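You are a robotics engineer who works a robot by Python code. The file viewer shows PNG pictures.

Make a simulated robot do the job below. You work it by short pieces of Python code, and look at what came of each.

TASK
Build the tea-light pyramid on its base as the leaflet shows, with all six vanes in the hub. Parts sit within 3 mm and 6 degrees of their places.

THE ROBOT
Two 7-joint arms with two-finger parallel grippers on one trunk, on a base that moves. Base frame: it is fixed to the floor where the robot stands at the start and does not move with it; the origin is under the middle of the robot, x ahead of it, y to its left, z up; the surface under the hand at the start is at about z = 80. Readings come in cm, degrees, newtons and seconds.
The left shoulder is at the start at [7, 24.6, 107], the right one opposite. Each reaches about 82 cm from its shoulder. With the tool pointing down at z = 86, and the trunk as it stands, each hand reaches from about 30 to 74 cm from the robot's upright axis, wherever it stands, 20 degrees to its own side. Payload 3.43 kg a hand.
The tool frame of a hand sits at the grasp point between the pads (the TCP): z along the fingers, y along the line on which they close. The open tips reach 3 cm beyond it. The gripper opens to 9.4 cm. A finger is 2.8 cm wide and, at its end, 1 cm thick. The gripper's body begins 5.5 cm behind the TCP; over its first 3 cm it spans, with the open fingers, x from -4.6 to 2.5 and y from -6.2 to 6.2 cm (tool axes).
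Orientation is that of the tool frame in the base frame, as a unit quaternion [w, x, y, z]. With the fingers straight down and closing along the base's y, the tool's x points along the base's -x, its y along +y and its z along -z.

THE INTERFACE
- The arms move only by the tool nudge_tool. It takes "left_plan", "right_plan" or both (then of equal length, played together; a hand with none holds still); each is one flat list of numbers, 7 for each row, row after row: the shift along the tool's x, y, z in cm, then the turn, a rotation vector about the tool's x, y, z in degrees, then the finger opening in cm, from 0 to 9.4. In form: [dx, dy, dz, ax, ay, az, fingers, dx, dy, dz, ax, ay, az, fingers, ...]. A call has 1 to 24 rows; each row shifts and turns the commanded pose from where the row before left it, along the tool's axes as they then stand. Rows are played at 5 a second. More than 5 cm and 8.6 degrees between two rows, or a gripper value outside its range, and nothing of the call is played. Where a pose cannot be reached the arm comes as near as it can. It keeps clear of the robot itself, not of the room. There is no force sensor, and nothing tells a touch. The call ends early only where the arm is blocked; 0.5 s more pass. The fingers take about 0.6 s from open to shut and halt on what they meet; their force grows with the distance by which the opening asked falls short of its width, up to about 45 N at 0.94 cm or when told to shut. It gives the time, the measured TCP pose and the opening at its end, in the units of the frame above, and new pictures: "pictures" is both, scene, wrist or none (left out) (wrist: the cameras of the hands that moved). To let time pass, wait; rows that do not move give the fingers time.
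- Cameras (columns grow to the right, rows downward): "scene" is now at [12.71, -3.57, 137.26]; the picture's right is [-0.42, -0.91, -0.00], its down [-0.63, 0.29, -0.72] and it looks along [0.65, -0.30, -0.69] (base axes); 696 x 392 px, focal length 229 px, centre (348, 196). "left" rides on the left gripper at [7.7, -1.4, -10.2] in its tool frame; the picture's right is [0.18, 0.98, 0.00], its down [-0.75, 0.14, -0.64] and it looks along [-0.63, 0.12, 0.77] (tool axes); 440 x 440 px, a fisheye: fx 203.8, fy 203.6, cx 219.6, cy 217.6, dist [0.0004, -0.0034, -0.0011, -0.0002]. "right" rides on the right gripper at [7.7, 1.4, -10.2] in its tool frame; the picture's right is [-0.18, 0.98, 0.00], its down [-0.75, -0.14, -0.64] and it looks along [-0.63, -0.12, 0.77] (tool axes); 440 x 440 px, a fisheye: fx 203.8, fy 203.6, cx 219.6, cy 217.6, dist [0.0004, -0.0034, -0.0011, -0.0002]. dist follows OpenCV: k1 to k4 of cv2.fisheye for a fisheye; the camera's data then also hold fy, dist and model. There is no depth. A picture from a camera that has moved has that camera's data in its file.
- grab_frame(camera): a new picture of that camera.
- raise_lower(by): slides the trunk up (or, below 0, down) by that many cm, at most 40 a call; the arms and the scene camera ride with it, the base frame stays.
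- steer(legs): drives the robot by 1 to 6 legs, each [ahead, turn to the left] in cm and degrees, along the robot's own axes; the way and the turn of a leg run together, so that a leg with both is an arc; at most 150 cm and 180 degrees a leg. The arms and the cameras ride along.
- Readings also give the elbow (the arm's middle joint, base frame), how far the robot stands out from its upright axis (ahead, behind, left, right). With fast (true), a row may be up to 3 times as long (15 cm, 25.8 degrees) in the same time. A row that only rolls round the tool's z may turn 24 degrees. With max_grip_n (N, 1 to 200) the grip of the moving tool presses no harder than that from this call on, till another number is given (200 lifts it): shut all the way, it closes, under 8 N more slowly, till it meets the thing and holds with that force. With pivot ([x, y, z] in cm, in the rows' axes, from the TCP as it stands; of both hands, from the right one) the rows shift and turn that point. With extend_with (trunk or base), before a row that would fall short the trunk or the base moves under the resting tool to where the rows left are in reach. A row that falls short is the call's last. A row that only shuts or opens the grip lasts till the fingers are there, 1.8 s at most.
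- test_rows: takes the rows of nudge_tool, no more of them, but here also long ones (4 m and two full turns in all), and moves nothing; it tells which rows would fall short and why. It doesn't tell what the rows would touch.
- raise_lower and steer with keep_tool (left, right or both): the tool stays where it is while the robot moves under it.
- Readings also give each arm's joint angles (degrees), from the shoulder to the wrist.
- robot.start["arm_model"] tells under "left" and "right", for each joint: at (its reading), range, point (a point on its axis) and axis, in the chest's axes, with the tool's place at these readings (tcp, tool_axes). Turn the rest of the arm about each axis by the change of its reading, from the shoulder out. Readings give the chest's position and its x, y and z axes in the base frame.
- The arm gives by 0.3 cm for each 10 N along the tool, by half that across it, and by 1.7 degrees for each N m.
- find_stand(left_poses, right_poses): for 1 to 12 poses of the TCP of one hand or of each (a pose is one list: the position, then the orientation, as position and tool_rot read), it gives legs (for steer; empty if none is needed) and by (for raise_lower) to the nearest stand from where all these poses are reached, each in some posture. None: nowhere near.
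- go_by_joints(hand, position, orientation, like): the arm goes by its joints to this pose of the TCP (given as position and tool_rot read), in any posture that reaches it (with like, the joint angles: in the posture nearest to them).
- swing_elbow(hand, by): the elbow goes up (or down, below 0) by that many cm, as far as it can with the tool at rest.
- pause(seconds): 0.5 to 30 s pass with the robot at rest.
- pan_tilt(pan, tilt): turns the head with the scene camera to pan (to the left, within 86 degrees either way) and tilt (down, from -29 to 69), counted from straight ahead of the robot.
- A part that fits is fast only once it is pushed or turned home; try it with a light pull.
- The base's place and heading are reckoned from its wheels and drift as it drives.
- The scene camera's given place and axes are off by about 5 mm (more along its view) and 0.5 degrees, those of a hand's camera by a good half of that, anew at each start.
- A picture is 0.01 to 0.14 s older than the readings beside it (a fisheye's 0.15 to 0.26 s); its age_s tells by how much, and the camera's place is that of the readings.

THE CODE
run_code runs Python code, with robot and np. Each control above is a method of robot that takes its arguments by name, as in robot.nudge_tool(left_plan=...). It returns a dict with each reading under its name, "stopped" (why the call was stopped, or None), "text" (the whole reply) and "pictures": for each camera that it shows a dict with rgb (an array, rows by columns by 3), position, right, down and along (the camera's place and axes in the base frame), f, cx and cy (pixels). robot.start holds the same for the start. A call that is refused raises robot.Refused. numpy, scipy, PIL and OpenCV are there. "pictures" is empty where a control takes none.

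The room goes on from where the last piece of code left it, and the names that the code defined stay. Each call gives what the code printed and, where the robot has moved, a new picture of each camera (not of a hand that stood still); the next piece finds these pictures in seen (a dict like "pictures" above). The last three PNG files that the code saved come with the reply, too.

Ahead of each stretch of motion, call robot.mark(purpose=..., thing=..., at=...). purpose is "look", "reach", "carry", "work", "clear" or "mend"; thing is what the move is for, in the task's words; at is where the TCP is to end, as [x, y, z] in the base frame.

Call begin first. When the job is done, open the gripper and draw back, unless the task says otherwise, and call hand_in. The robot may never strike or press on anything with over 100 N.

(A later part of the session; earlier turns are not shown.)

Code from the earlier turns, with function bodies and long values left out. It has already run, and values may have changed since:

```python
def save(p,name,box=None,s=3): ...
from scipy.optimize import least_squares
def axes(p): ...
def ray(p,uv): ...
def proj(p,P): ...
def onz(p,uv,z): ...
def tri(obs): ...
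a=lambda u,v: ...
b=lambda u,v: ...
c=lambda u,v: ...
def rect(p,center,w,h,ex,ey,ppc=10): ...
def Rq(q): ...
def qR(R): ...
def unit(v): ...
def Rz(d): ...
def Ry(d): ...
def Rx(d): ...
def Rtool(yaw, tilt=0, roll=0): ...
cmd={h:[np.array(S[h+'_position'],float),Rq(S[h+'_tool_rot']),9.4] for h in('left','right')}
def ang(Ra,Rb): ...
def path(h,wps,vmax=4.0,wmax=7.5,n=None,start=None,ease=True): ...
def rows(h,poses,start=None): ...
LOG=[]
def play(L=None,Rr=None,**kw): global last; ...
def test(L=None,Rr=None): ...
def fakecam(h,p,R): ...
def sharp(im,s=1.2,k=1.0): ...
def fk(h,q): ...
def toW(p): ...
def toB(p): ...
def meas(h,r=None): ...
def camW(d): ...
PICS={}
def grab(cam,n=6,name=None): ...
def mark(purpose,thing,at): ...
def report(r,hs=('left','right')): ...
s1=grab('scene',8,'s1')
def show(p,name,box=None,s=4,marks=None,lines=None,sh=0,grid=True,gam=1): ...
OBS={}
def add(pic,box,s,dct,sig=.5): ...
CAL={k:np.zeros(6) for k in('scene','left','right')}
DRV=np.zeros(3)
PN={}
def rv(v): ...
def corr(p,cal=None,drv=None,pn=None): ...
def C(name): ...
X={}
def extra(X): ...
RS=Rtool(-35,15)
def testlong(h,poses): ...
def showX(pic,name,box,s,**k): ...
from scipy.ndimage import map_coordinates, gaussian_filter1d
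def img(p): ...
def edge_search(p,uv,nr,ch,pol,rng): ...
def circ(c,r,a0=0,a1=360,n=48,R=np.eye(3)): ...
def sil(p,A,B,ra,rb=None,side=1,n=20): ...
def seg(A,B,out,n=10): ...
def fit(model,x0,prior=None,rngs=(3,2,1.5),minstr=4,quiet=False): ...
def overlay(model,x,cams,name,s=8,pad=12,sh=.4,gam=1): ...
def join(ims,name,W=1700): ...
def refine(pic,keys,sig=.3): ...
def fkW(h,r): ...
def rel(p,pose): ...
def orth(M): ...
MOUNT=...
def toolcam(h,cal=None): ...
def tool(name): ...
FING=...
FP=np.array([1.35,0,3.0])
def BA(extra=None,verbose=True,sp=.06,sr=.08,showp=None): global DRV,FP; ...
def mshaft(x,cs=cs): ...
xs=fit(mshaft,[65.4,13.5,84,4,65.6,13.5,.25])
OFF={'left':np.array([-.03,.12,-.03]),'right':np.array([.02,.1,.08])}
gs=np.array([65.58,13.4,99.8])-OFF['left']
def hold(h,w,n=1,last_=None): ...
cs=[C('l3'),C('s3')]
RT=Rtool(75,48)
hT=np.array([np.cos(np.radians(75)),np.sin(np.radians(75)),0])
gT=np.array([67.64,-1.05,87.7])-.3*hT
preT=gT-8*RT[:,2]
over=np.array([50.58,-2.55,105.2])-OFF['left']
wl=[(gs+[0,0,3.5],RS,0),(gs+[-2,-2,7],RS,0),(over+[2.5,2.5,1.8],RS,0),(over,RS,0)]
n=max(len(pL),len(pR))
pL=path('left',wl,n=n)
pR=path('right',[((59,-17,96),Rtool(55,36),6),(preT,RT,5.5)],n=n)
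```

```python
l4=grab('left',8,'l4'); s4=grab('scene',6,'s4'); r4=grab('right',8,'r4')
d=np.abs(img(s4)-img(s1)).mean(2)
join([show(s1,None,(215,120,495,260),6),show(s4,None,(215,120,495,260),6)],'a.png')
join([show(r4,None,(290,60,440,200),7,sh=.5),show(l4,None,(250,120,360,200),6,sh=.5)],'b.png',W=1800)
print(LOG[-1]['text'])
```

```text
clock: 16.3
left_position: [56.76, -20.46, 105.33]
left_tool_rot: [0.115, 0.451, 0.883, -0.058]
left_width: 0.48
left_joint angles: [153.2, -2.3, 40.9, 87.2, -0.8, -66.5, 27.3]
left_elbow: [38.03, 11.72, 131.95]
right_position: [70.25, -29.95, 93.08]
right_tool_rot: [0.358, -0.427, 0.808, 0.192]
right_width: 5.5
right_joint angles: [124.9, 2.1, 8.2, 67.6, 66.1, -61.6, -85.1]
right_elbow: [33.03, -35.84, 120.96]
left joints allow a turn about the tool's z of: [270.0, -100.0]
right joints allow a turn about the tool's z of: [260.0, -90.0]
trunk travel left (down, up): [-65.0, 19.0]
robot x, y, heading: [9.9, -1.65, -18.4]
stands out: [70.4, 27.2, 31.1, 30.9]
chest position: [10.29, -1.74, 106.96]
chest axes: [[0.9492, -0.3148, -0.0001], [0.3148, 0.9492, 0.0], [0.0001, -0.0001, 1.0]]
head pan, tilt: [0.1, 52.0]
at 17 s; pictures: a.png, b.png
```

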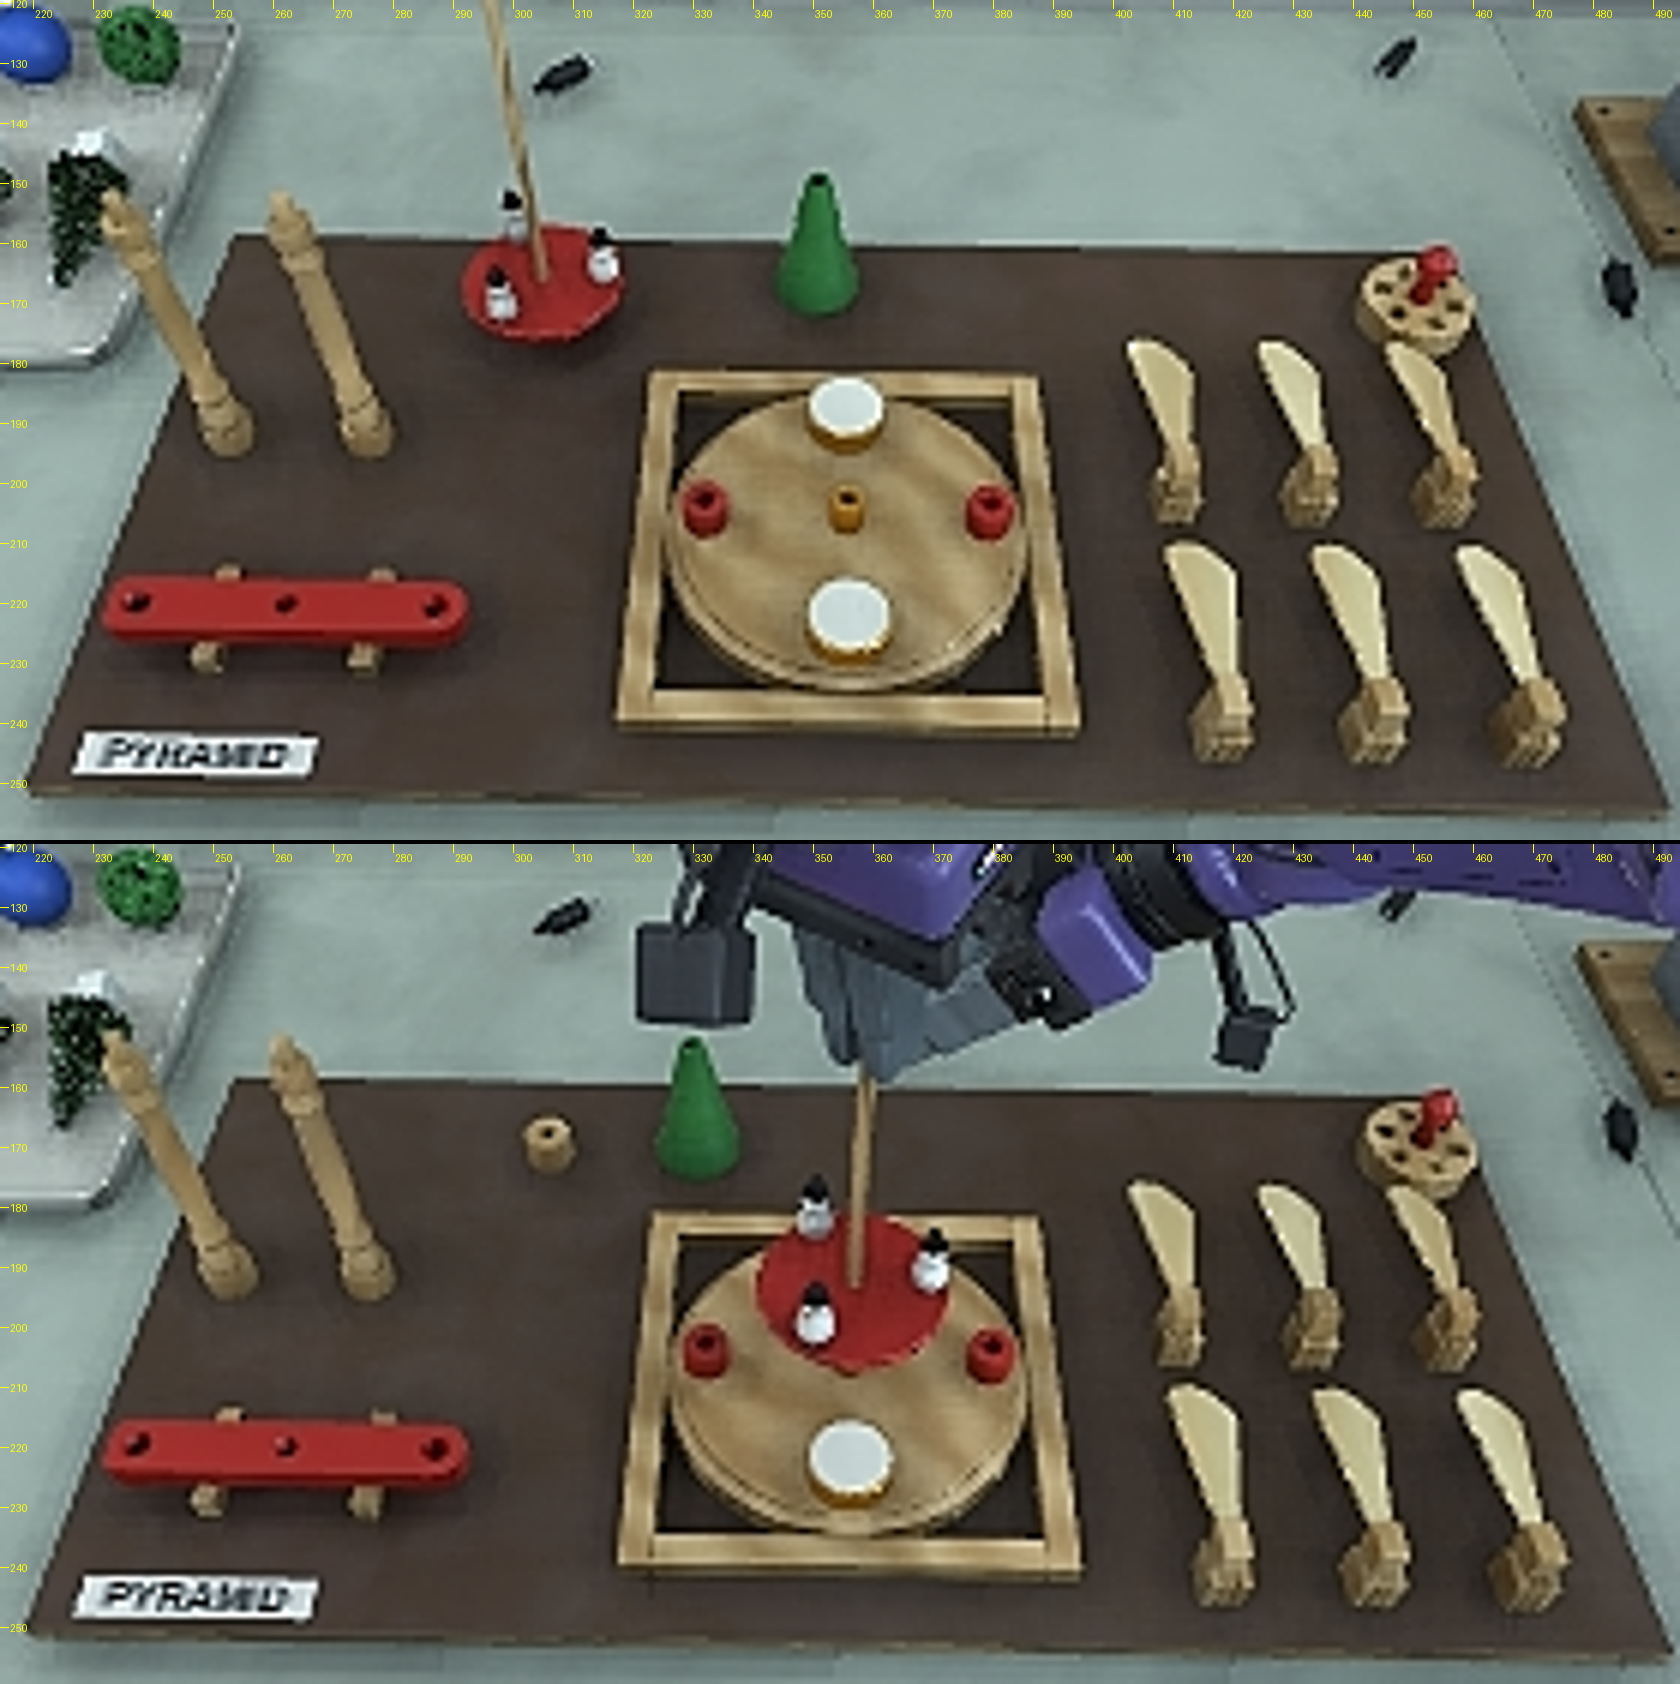

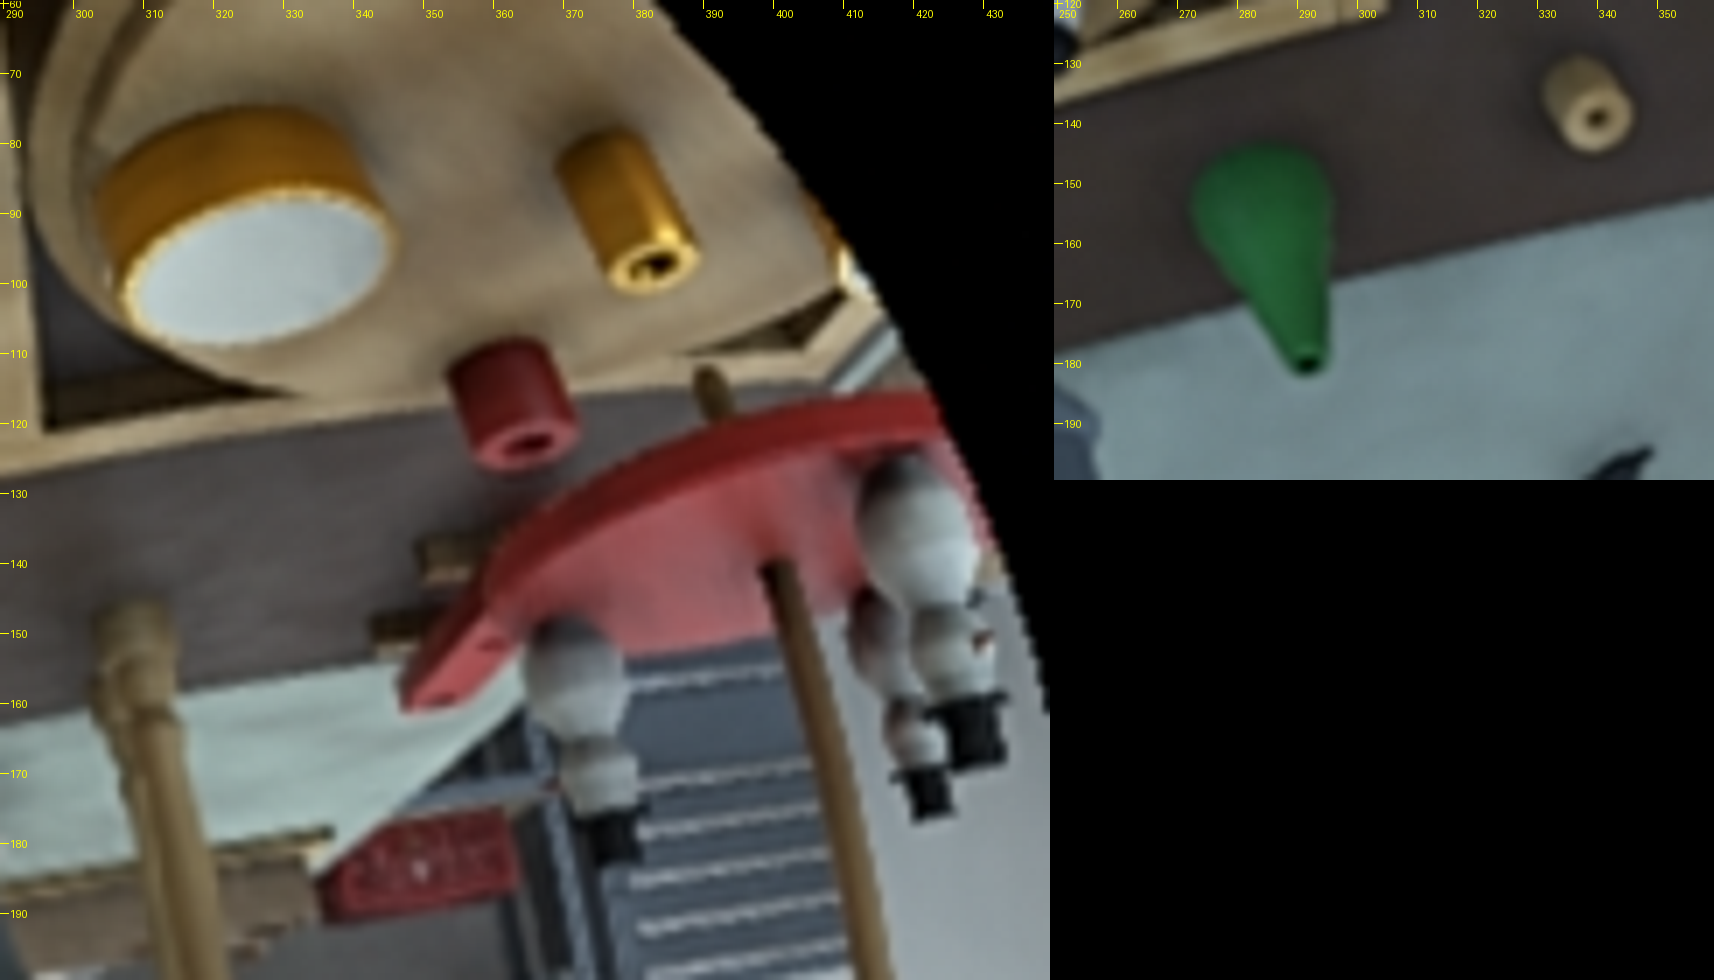

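```python
add('l4',(110,0),6,dict(frFR=(160,385),frFL=(945,31),frBL=(1174,730),frBR=(537,926),sockL=(973,461),sockR=(452,655),candF=(589,331),tree2=(1094,1083),holder=(1382,838)))
add('r4',(180,90),6,dict(frBL=(641,231),sockL=(1115,200),cup=(1221,45),candB=(880,55),post2top=(865,822),tree2=(395,520),holder=(482,374)))
add('s4',(215,120),6,dict(sockL=(706,500),sockR=(990,504),candF=(849,613),tree2=(692,200),holder=(548,289),frFL=(618,717),frFR=(1081,724),frBL=(652,368),frBR=(1037,374),beamL=(137,600),beamC=(287,603),beamR=(436,605)))
refine('l4',['candF','sockL','sockR']); refine('r4',['candB']); refine('s4',['candF'])
BA(extra,verbose=['cup','sockL','sockR','tree2','holder','post1top','post2top','matFL'],showp=['l2','r2','l4','r4','s4'])
cl,cr,cs_=C('l4'),C('r4'),C('s4')
def frameZ(ax):
    ax=unit(ax); e=unit(np.cross([0,1,0],ax)); return np.c_[e,np.cross(ax,e),ax]
def mshaft2(x):
    c=np.array(x[:3]); ax=unit([x[3],x[4],1]); F=frameZ(ax); out=[]
    out.append((cl,circ(c+ax*.2,x[5],70,255,R=F),'red',-1))
    out.append((cs_,circ(c-ax*.2,x[5],100,260,R=F),'red',-1))
    out.append((cr,circ(c-ax*.2,x[5],-85,10,R=F),'red',-1))
    for sd in(1,-1):
        out.append((cl,sil(cl,c+ax*2,c+ax*12,x[6],side=sd),'G',-1))
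        out.append((cs_,sil(cs_,c+ax*5.5,c+ax*11,x[6],side=sd),'G',-1))
        out.append((cr,sil(cr,c+ax*1,c+ax*13,x[6],side=sd,n=40),'B',1))
        out.append((cr,sil(cr,c-ax*2.1,c-ax*1.8,x[6],side=sd,n=4),'B',1))
    return out
x=fit(mshaft2,[50.45,-2.45,89,0,0,4.2,.3]); overlay(mshaft2,x,[cl,cs_,cr],'a.png',s=7)
ax=unit([x[3],x[4],1]); tip=x[:3]-ax*2.5; print('tip',tip,'cup',X['cup'],proj(cr,tip))
print(tool('l4')[0]-cmd['left'][0],tool('r4')[0]-cmd['right'][0])
```

```text
l4 candF d [0.13 0.13] r 1.84 | l4 sockL d [0.3  0.15] r 0.44 | l4 sockR d [0.12 0.08] r 0.42 | 
r4 candB d [0.32 0.1 ] r 1.86 | 
s4 candF d [0.28 0.04] r 1.79 | 
matFL      [37.85 32.32 81.03] sd [0.14 0.16 0.15] 5
post1top   [56.66 28.33 97.18] sd [0.15 0.14 0.12] 5
post2top   [56.64 21.4  97.2 ] sd [0.08 0.08 0.12] 7
sockL      [50.64  4.07 84.7 ] sd [0.07 0.06 0.09] 10
cup        [50.62 -2.52 84.9 ] sd [0.07 0.05 0.09] 7
sockR      [50.59 -9.12 84.7 ] sd [0.07 0.06 0.09] 8
tree2      [66.44  2.41 89.09] sd [0.09 0.12 0.1 ] 3
holder     [65.66 13.36 82.87] sd [0.11 0.13 0.14] 3
scene [ 0.33 -0.08  0.4  -0.13  0.64 -0.11] [0.22 0.23 0.17 0.2  0.2  0.12]
left [-0.13  0.04  0.55 -0.42  0.06  0.24] [0.04 0.07 0.1  0.13 0.12 0.1 ]
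right [-0.12  0.04 -0.14 -0.09  0.31  0.13] [0.05 0.07 0.09 0.15 0.14 0.11]
drv [0.03 0.07 0.26] FP [1.32 0.09 2.98]
finger res [ 0.1  0.  -0.1  1.2  0.2  0.2 -0.4  0.2 -0.1 -0.1  0.1 -0.7 -0.2 -0.9  0.3  0.2 -0.2 -0.3  0.4  0.7 -0.2 -0.2 -0.2 -0.1 -0.4 -0.1]
l2 rms 0.14 [-0.01 -0.    0.02 -0.01 -0.01 -0.02] []
l4 rms 0.26 [ 0.05 -0.01 -0.01 -0.   -0.04  0.02] []
r2 rms 0.13 [ 0.01 -0.01 -0.04 -0.02  0.   -0.02] []
r4 rms 0.15 [-0.04  0.   -0.01 -0.01  0.01  0.02] []
s4 rms 1.99 [-0.    0.    0.01 -0.   -0.01 -0.  ] [('tree2', array([ 9.6, -0.9]))]
fit [50.536, -2.469, 88.906, -0.007, 0.001, 4.178, 0.286] sd [0.013, 0.012, 0.012, 0.002, 0.003, 0.01, 0.005] med res [0.14, 0.17, 0.11, 0.31, 0.3, 0.14, 0.37, 0.69, 0.35, 0.14, 0.32]
tip [50.55 -2.47 86.41] cup [50.62 -2.52 84.9 ] [389.37 111.18]
[-0.17  0.29 -0.03] [ 0.2  -0.06 -0.04]
at 17 s; pictures: a.png
```

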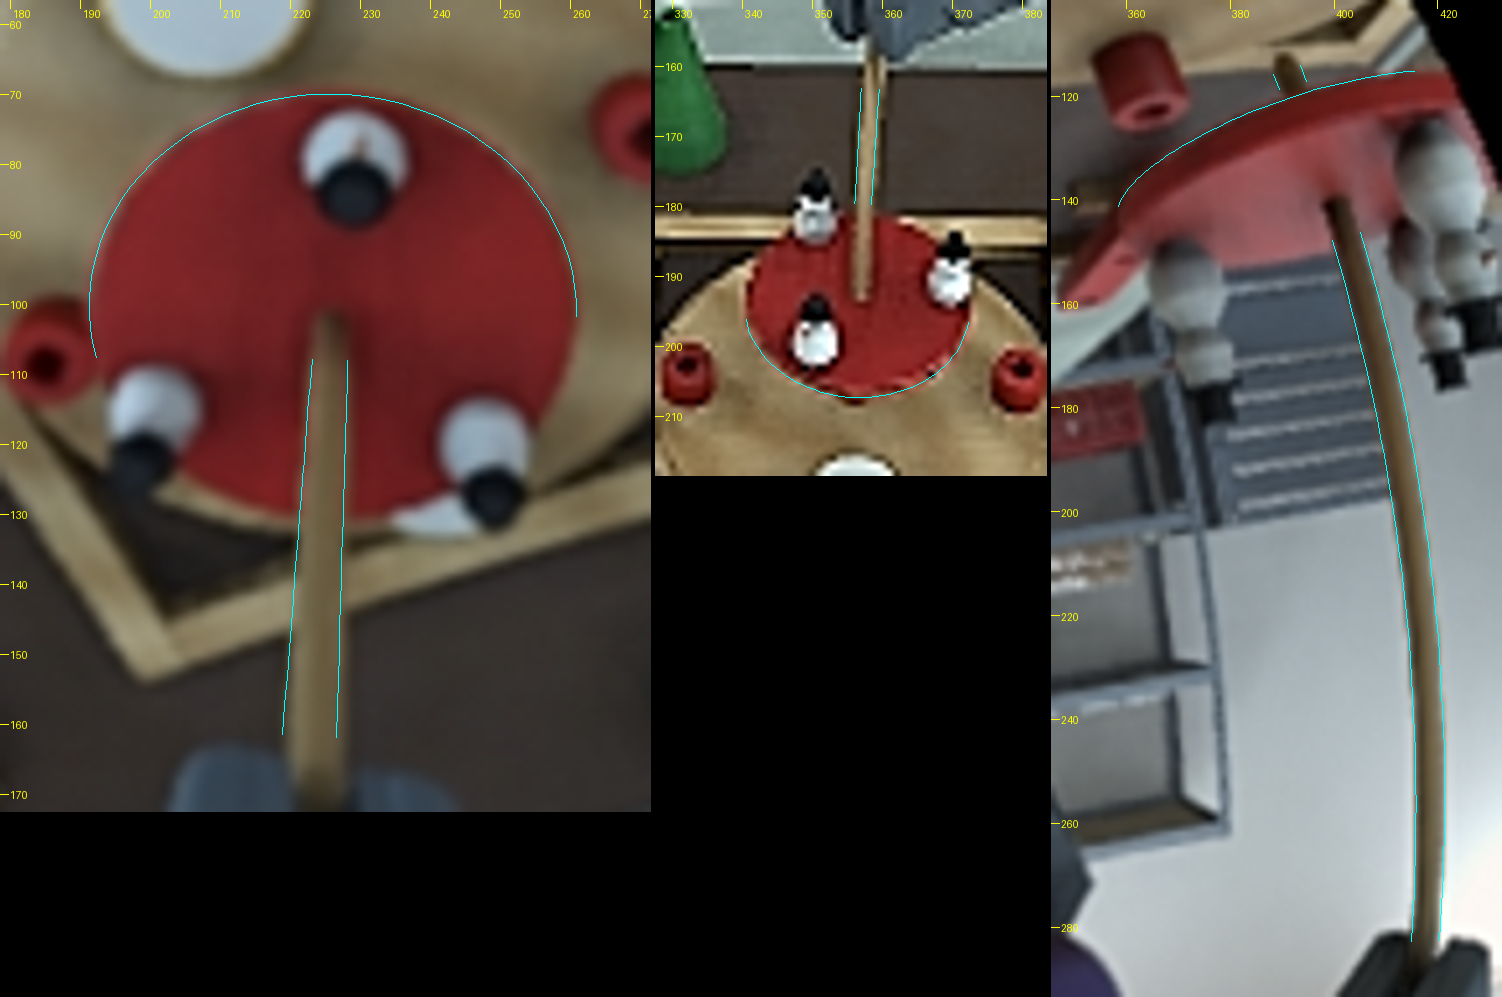

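```python
OBS.pop('tree2'); X.pop('tree2')
def nudge(h,d,n=3,w=None,R=None,ease=True):
    p,R0,w0=cmd[h]; return path(h,[(p+np.array(d,float),R0 if R is None else R,w0 if w is None else w)],n=n,ease=ease)
mark('work','shaft into the cup',over+[0,0,-3.3])
r=play(nudge('left',[.07,-.05,-1.4],3))
l5=grab('left',6,'l5'); r5=grab('right',8,'r5'); s5=grab('scene',6,'s5'); PN['r5']=PN['r4']
print(r5['position']-r4['position'])
join([show(r5,None,(355,70,435,150),10,sh=.5),show(l5,None,(160,30,360,210),4,sh=.5),show(s5,None,(295,140,400,240),6)],'a.png')
```

```text
left pos [ 50.65  -2.68 103.9 ] err [-0.03  0.04  0.07] rot err [ 0.17  0.12 -0.1 ] w 0.48 q [152.2, -2.9, 40.4, 87.8, -1.7, -64.2, 26.8] elb [ 22.5   21.46 131.42]
t 17.6 stopped None chest [  0.41   0.04 106.96]
[-0.01 -0.01  0.01]
at 18 s; pictures: scene, left, a.png
```

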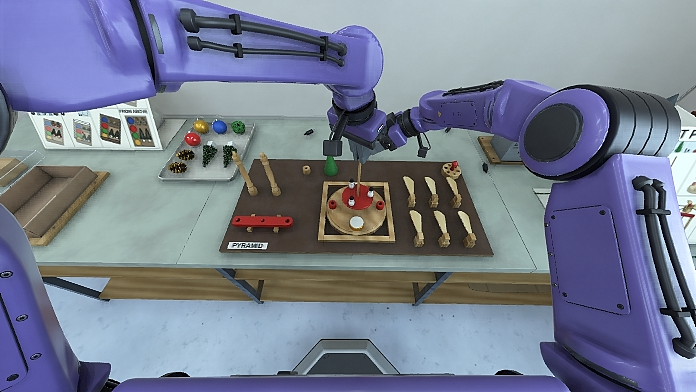

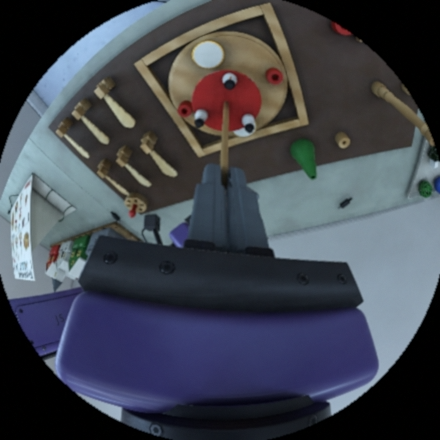

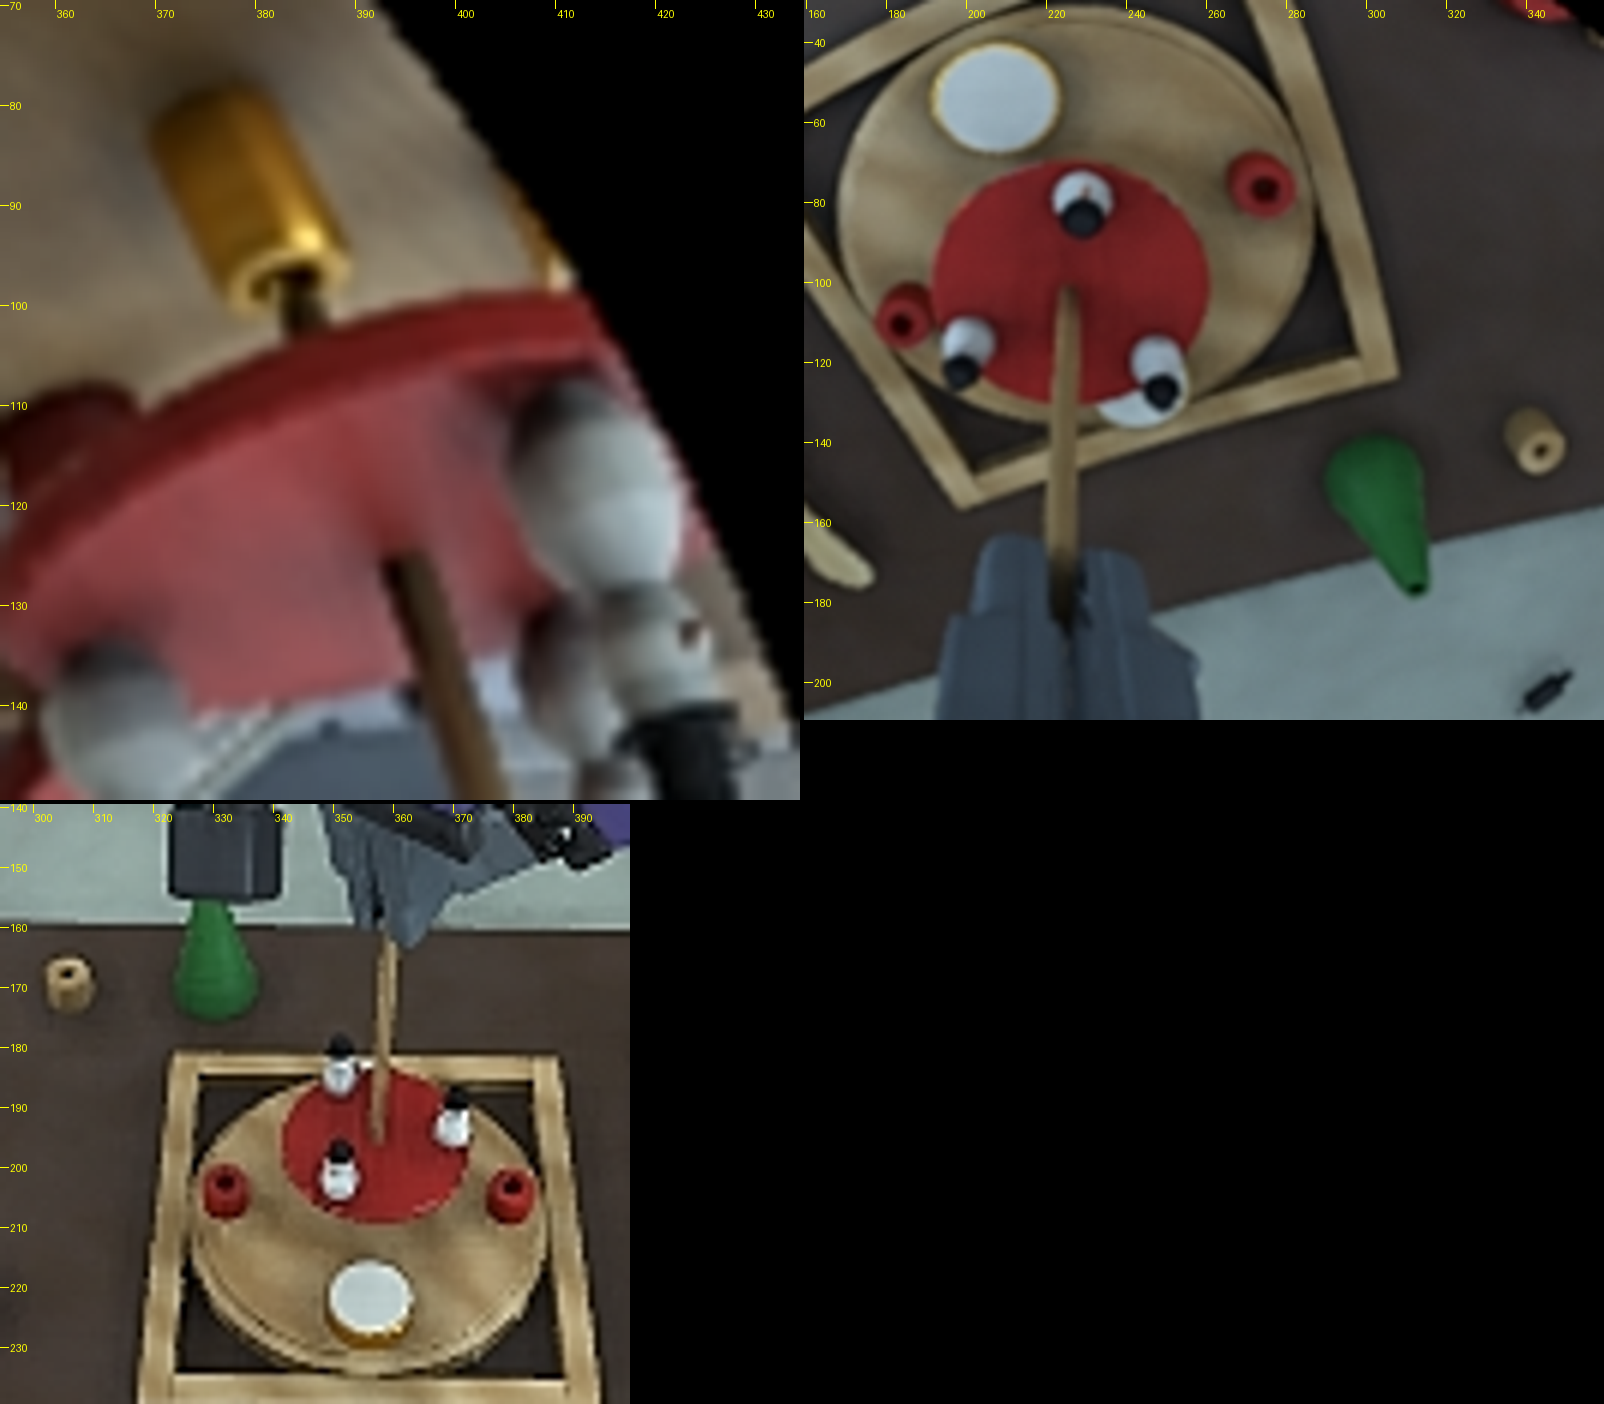

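```python
r=play(nudge('left',[0,0,-2.25],5))
l6=grab('left',6,'l6'); r6=grab('right',8,'r6'); s6=grab('scene',6,'s6'); PN['r6']=PN['r4']
print(tool('l5')[0],tool('l6')[0],tool('l6')[0]-cmd['left'][0])
cl,cr,cs_=C('l6'),C('r6'),C('s6')
def mshaft2(x):
    c=np.array(x[:3]); ax=unit([x[3],x[4],1]); F=frameZ(ax); out=[]
    out.append((cl,circ(c+ax*.2,x[5],70,255,R=F),'red',-1))
    out.append((cs_,circ(c-ax*.2,x[5],100,260,R=F),'red',-1))
    out.append((cr,circ(c-ax*.2,x[5],-85,10,R=F),'red',-1))
    for sd in(1,-1):
        out.append((cl,sil(cl,c+ax*2,c+ax*12,x[6],side=sd),'G',-1))
        out.append((cs_,sil(cs_,c+ax*5.5,c+ax*11,x[6],side=sd),'G',-1))
        out.append((cr,sil(cr,c+ax*4,c+ax*13,x[6],side=sd,n=40),'B',1))
    return out
x=fit(mshaft2,[50.6,-2.5,85.35,0,0,4.2,.3]); overlay(mshaft2,x,[cl,cs_,cr],'a.png',s=7,pad=20)
```

```text
left pos [ 50.52  -2.68 101.9 ] err [-0.16  0.04  0.32] rot err [ 0.16  0.01 -0.1 ] w 0.48 q [150.7, -3.0, 40.3, 89.6, -4.7, -60.8, 27.0] elb [ 23.44  21.52 131.15]
t 19.0 stopped None chest [  0.35   0.07 107.01]
[ 50.52  -2.68 103.9 ] [ 50.42  -2.67 101.72] [-0.26  0.05  0.14]
fit [50.483, -2.633, 85.639, 0.018, -0.005, 4.175, 0.272] sd [0.016, 0.013, 0.016, 0.002, 0.003, 0.011, 0.006] med res [0.4, 0.26, 0.15, 1.17, 0.25, 0.44, 0.21, 0.44, 0.39]
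at 19 s; pictures: scene, left, a.png
```

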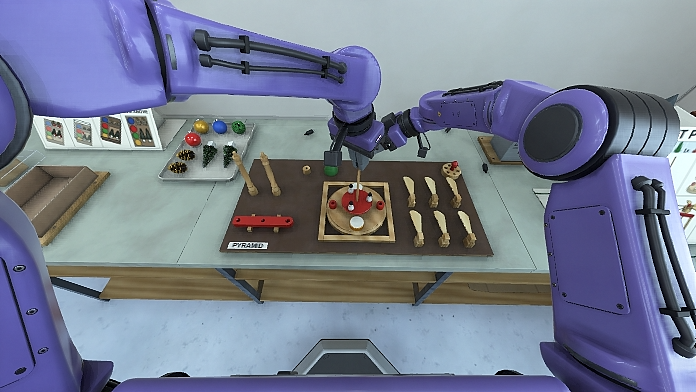

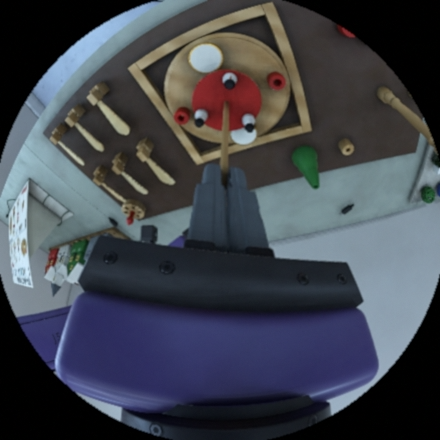

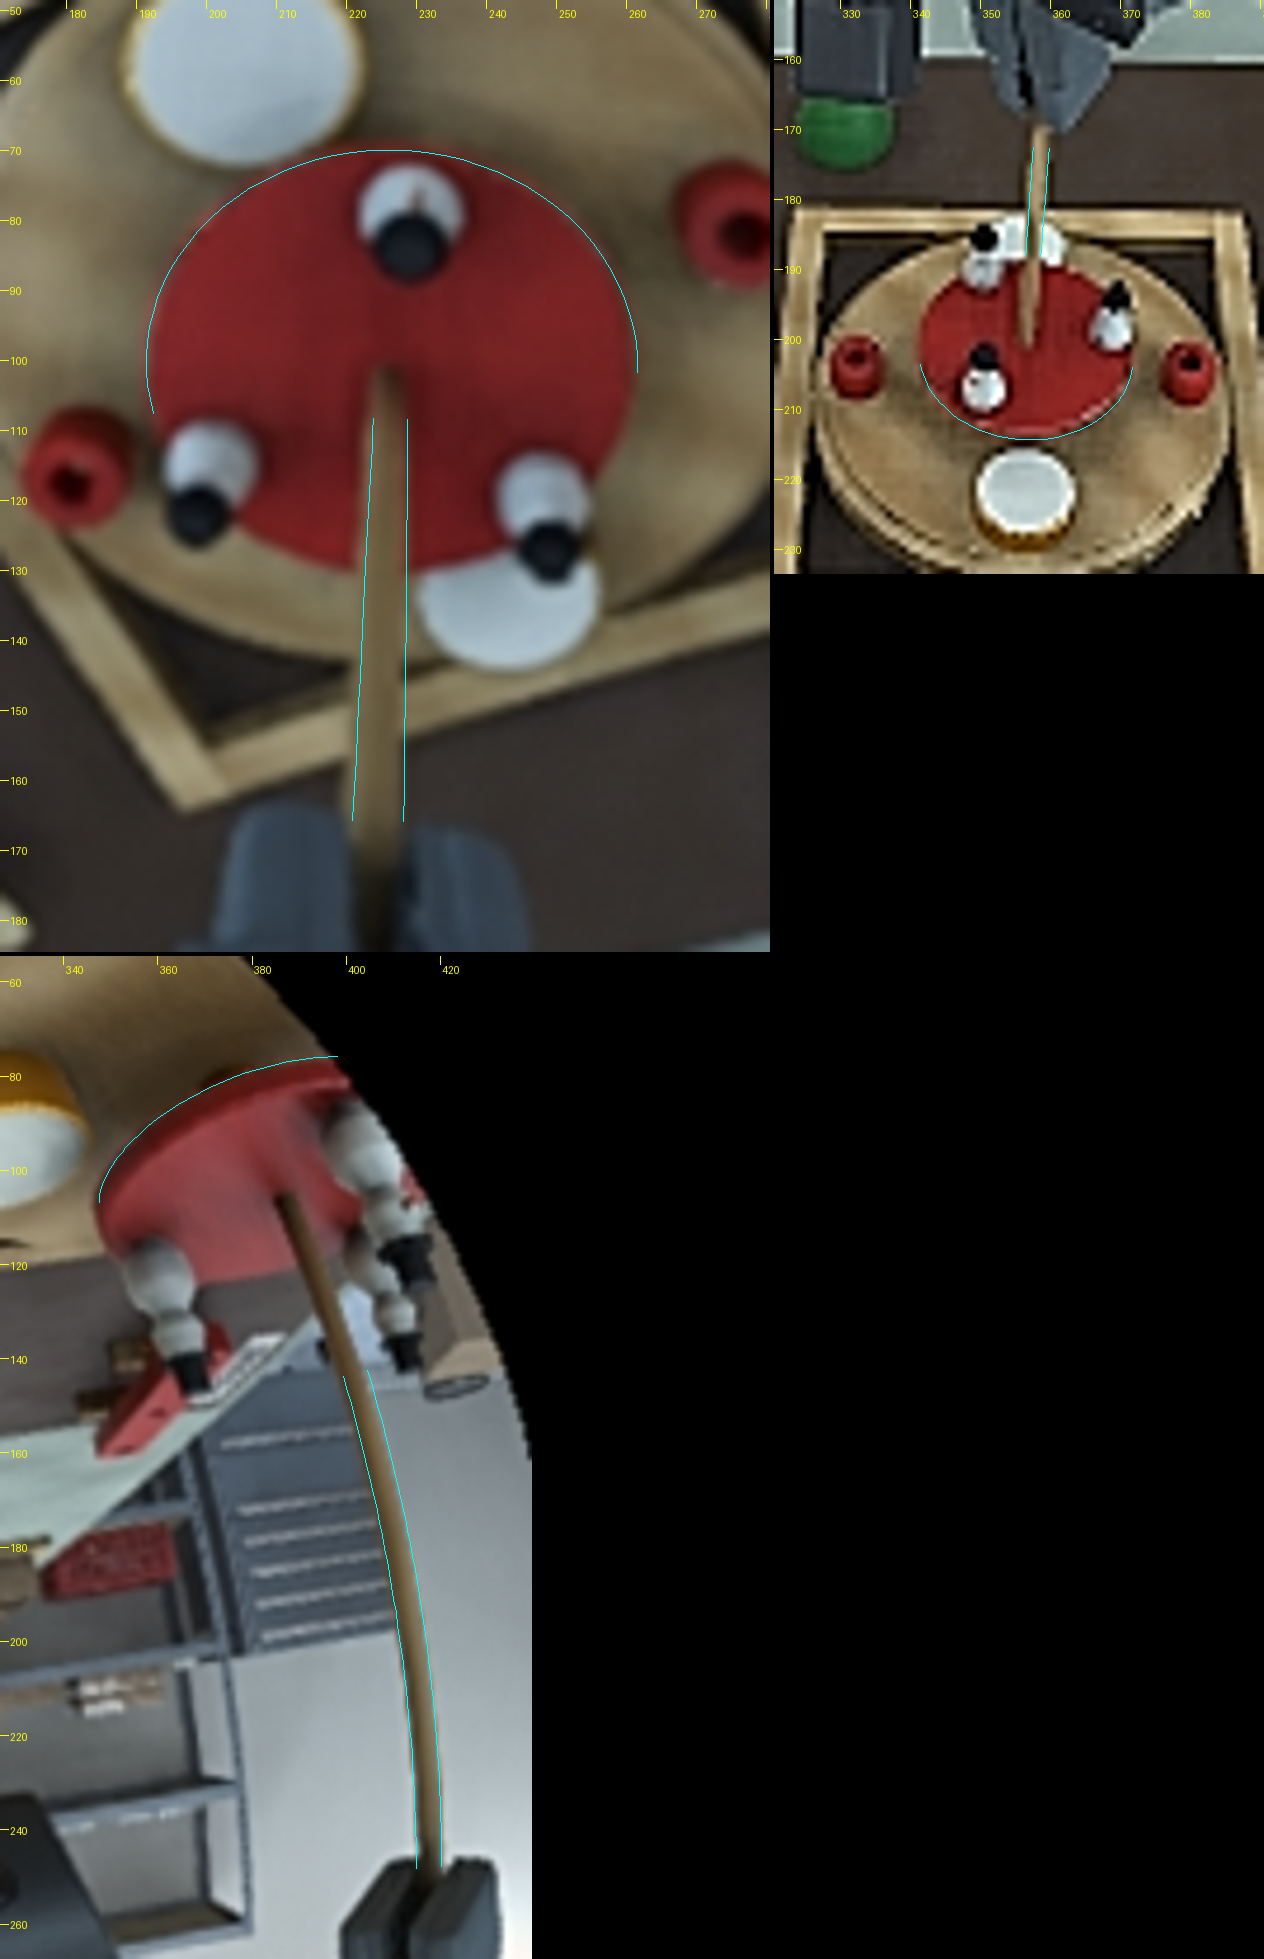

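```python
def samp(p,uv): return np.stack([map_coordinates(img(p)[...,c],[uv[:,1],uv[:,0]],order=1,mode='nearest') for c in range(3)],1)
def iswood(c): return (c[:,0]>75)&(c[:,0]>c[:,2]*1.15)&(c[:,1]>c[:,0]*.68)&(c[:,1]<c[:,0]*1.02)
def ismat(c): return (c.max(1)<95)&(c.max(1)>12)&(c[:,0]>c[:,2]*.9)&(c[:,0]<c[:,2]*1.75)&(c[:,0]>=c[:,1]*.97)
def iswhite(c): return (c.min(1)>115)&(c[:,2]>c[:,0]*.95)
def iswarm(c): return (c[:,0]>c[:,2]*1.15)&(c[:,1]>c[:,0]*.5)
def isred(c): return (c[:,0]>c[:,1]*1.5)&(c[:,0]>35)
def istable(c): return (c[:,1]>c[:,0]*1.04)&(c[:,1]>85)
def isany(c): return np.ones(len(c),bool)
def statics(p,holes=True):
    o=np.array(p['position']); F=[]
    for k in('candF','candB'): F.append((circ(X[k],1.835,n=36),'B',-1,iswhite,iswarm,.3))
    if holes:
        for k in('sockL','sockR'): F.append((circ(X[k],.42,n=12),'R',1,isany,isred,.4))
    cn=[X[k] for k in('frFL','frFR','frBR','frBL')]; cc=np.mean(cn,0)
    for i in range(4):
        A,B=cn[i],cn[(i+1)%4]; out=unit((A+B)/2-cc); d=(B-A)*.04
        if (o-A)@out<0: F.append((seg(A+d,B-d,out,24),'R',-1,iswood,ismat,.45))
    cn=[X[k] for k in('matFL','matFR','matBR','matBL')]; cc=np.mean(cn,0)
    for i in range(4):
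        A,B=cn[i],cn[(i+1)%4]; out=unit((A+B)/2-cc); d=(B-A)*.02
        if (o-A)@out<0: F.append((seg(A+d,B-d,out,30),'G',1,ismat,istable,.8))
    return F
def loc(name,holes=False,sp=.08,sr=.07,more=None):
    p0=PICS[name]; pn=np.zeros(6)
    for rng in(2.5,1.5):
        p=corr(p0,pn=pn); E=[]
        for (P,T,O),ch,pol,ci,co,sg in statics(p,holes)+(more(p) if more else []):
            uv=proj(p,P); t2=proj(p,P+.01*T)-uv; t2/=np.linalg.norm(t2,axis=1)[:,None]; nr=np.c_[-t2[:,1],t2[:,0]]
            nr*=np.sign(((proj(p,P+.01*O)-uv)*nr).sum(1))[:,None]
            e,st=edge_search(p,uv,nr,ch,pol,rng); ok=(st>8)&ci(samp(p,e-2*nr))&co(samp(p,e+2*nr))
            ok&=(np.hypot(uv[:,0]-219.6,uv[:,1]-217.6)<214) if p.get('model') else ((uv>3).all(1)&(uv[:,0]<692)&(uv[:,1]<388))
            E.append((P[ok],e[ok],nr[ok],sg))
        def f(x):
            q=corr(p0,pn=x); return np.concatenate([((proj(q,P)-e)*nr).sum(1)/sg for P,e,nr,sg in E if len(P)]+[x/np.array([sp]*3+[sr]*3)])
        pn=least_squares(f,pn,loss='soft_l1').x
    PN[name]=pn; q=C(name)
    print('loc',name,pn,[(len(P),round(float(np.mean(((proj(q,P)-e)*nr).sum(1))),2)) for P,e,nr,sg in E if len(P)])
    return q
for n in('l4','l2'):
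    old=PN[n].copy(); loc(n); print(old); PN[n]=old
cl,cr,cs_=loc('l6',True),loc('r6'),loc('s6',True)
x=fit(mshaft2,[50.6,-2.5,85.35,0,0,4.2,.3])
c4=C('r4');c2=C('r2');cl2=C('l2')
def mb(x):
    z=x[0]; return [(c4,circ([*X['cup'][:2],z],x[1],-120,20,12),'B',1),(c4,circ([*X['candB'][:2],z],x[2],-130,10,20),'B',1),(c2,circ([*X['candF'][:2],z],x[2],-160,-40,20),'B',1),(c2,circ([*X['sockR'][:2],z],x[3],-170,-50,20),'G',1),
      (c4,sil(c4,X['cup']-[0,0,1.6],X['cup']-[0,0,.4],x[1],side=1,n=6),'B',1),(c4,sil(c4,X['cup']-[0,0,1.6],X['cup']-[0,0,.4],x[1],side=-1,n=6),'B',1),
      (c4,sil(c4,X['candB']-[0,0,1.3],X['candB']-[0,0,.4],x[2],side=1,n=6),'B',1),(c4,sil(c4,X['candB']-[0,0,1.3],X['candB']-[0,0,.4],x[2],side=-1,n=6),'B',1),
      (c2,sil(c2,X['sockR']-[0,0,1.3],X['sockR']-[0,0,.4],x[3],side=1,n=6),'G',1),(c2,sil(c2,X['sockR']-[0,0,1.3],X['sockR']-[0,0,.4],x[3],side=-1,n=6),'G',1)]
xb=fit(mb,[83,.75,2,1.1]); overlay(mb,xb,[c4,c2],'a.png')
```

```text
loc l4 [ 0.08 -0.08 -0.03  0.09 -0.02  0.07] [(36, -0.02), (9, 0.29), (23, -0.07), (24, -0.09), (22, -0.08), (24, 0.11), (8, -0.38), (23, -0.1), (21, -0.11), (4, -0.08)]
[ 0.05 -0.01 -0.01 -0.   -0.04  0.02]
loc l2 [ 0.   -0.04 -0.03  0.    0.1   0.03] [(10, -0.18), (36, 0.06), (17, -0.12), (24, -0.15), (5, 0.2), (24, -0.18), (11, -0.04)]
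[-0.01 -0.    0.02 -0.01 -0.01 -0.02]
loc l6 [ 0.12  0.1   0.12  0.08 -0.06  0.1 ] [(36, 0.04), (23, 0.45), (12, -0.35), (12, 0.16), (22, -0.11), (24, -0.04), (22, -0.11), (23, 0.06), (7, -0.49), (19, -0.1), (21, -0.2), (3, -0.35)]
loc r6 [-0.11 -0.   -0.07  0.    0.01  0.02] [(15, 0.05), (11, 0.2), (2, -0.3), (16, -0.13), (12, -0.1)]
loc s6 [ 0.09  0.06 -0.06  0.    0.02 -0.04] [(33, 0.07), (13, 0.01), (12, 0.13), (11, 0.08), (24, 0.08), (20, -0.04), (24, 0.09), (25, -0.06), (21, -0.26), (22, -0.22)]
fit [50.516, -2.458, 85.479, 0.002, -0.012, 4.08, 0.286] sd [0.017, 0.014, 0.017, 0.003, 0.003, 0.016, 0.005] med res [0.16, 0.27, 0.12, 0.26, 0.15, 0.15, 0.6, 0.21, 0.11]
fit [83.167, 0.781, 1.9, 1.049] sd [0.011, 0.011, 0.013, 0.013] med res [0.1, 0.14, 0.09, 0.1, 0.07, 0.19, 0.38, 0.19, 0.19, 0.02]
at 19 s; pictures: a.png
```

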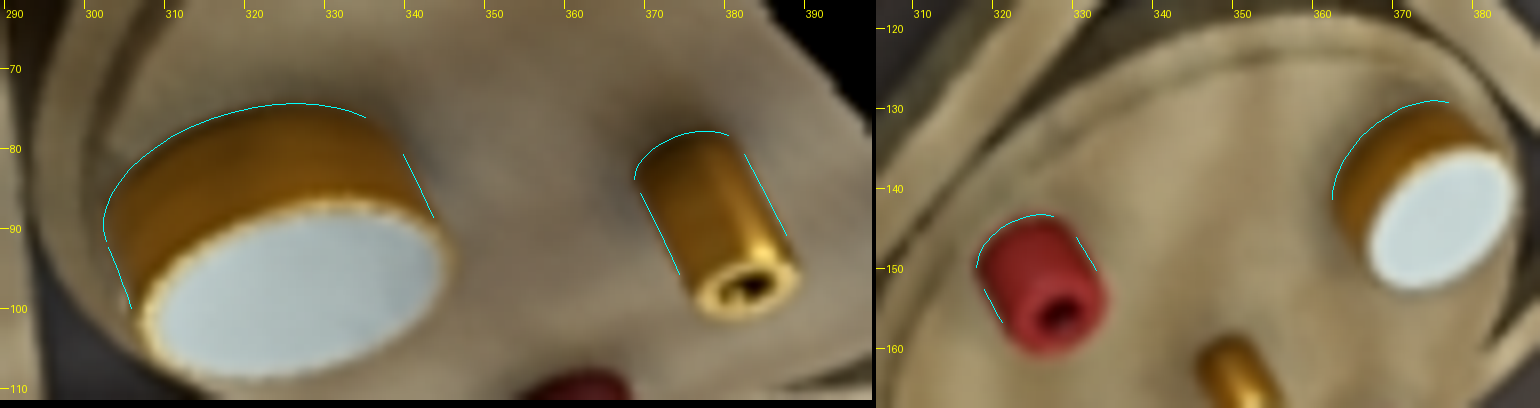

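```python
cl,cr,cs_=C('l6'),C('r6'),loc('s5')
join([show(cr,None,(200,100,280,200),9,sh=.5,gam=.8),show(cl,None,(280,130,370,200),9,sh=.5,gam=.8)],'a.png')
print(onz(cl,(316,185),89),onz(cs_,(330,169),81.1))
```

```text
loc s5 [ 0.08  0.03 -0.06  0.    0.02 -0.01] [(35, 0.18), (3, -1.01), (24, 0.05), (21, -0.01), (24, 0.12), (25, -0.08), (24, -0.21), (23, -0.2)]
[65.67  5.64 89.  ] [67.    5.73 81.1 ]
at 19 s; pictures: a.png
```

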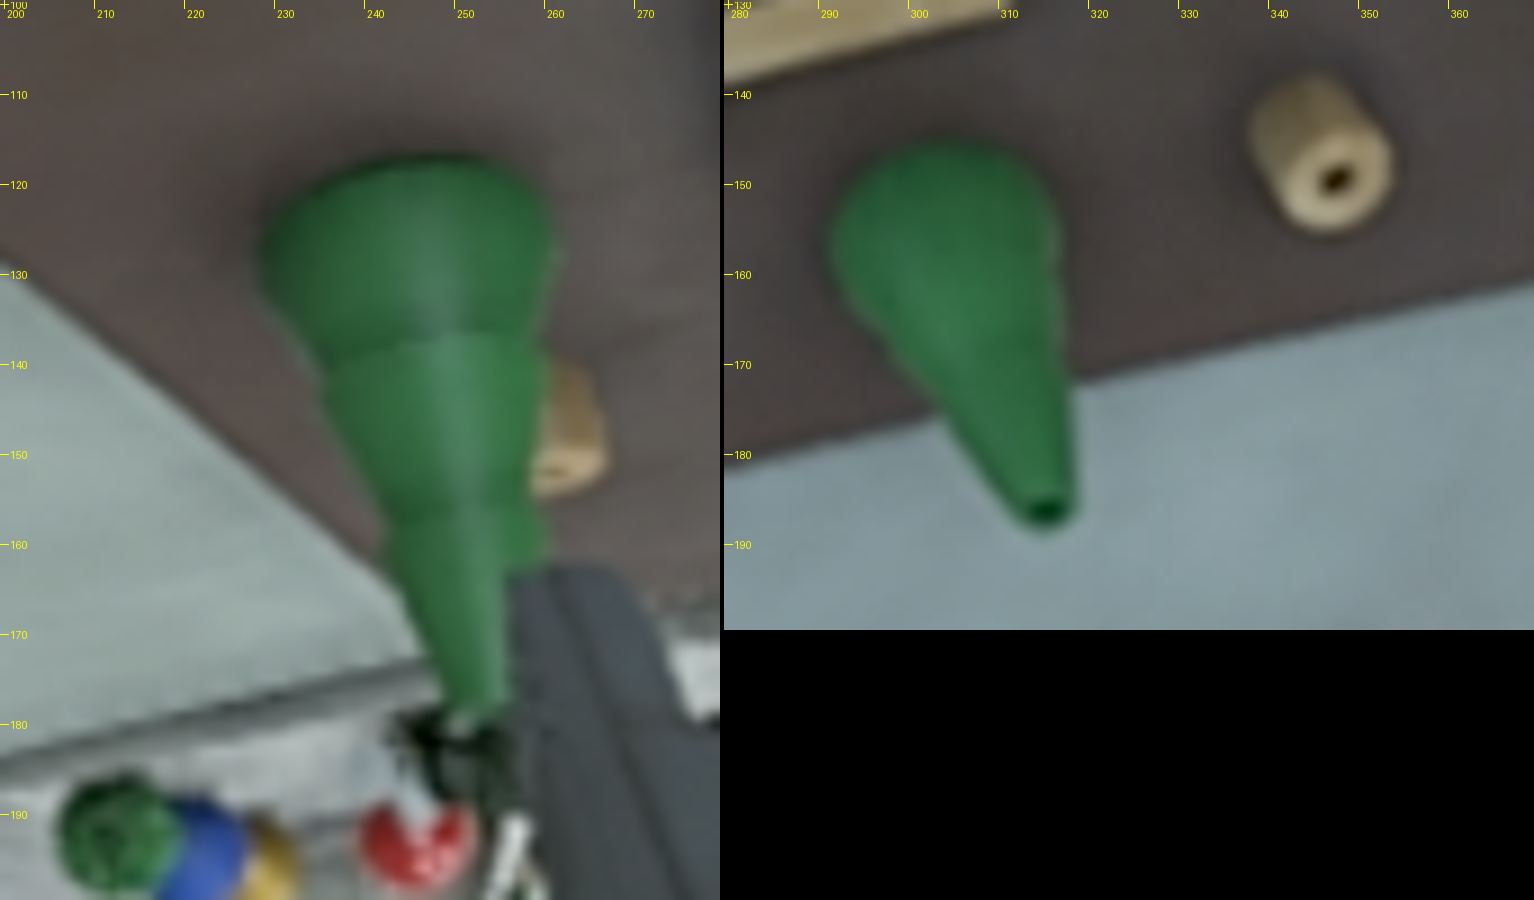

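```python
Xt,e=tri([(cl,(314.9,186.2)),(cr,(252.3,178.3))]); print(Xt,e)
def mtree(x,cams,base=True):
    c=np.array(x[:3]); ax=unit([x[3],x[4],1]); out=[]
    for p in cams:
        for sd in(1,-1):
            for (h0,h1,r0,r1) in TIERS:
                out.append((p,sil(p,c+ax*h0,c+ax*h1,r0,r1,side=sd,n=8),'green',-1))
        if base:
            v=np.array(p['position'])-c; a=np.degrees(np.arctan2(v[1],v[0]))
            out.append((p,circ(c,RB,a-70,a+70,16,R=frameZ(ax)),'green',-1))
    return out
def mt2(x):
    global TIERS,RB
    TIERS=[(.5,2.3,x[2],x[3]),(3,4.8,x[4],x[5]),(5.6,7.6,x[6],x[7])]; RB=x[8]
    return mtree([x[0],x[1],81.05,0,0],[cl,cr,cs_])
xt=fit(mt2,[Xt[0],Xt[1],2,1.55,1.5,1.1,1,.6,2.1]); overlay(mt2,xt,[cl,cr,cs_],'a.png',s=10)
```

```text
[66.17  5.49 88.79] [array([0. , 0.1]), array([ 0.1, -0.2])]
fit [65.921, 5.513, 2.302, 1.792, 1.676, 1.092, 1.049, 0.576, 1.813] sd [0.011, 0.01, 0.025, 0.027, 0.019, 0.023, 0.02, 0.024, 0.021] med res [0.22, 0.13, 0.05, 0.26, 0.27, 0.14, 0.22, 0.22, 0.15, 0.23, 0.36, 0.22, 0.58, 0.51, 0.08, 0.17, 0.28, 0.03, 0.06, 0.09, 0.15]
at 19 s; pictures: a.png
```

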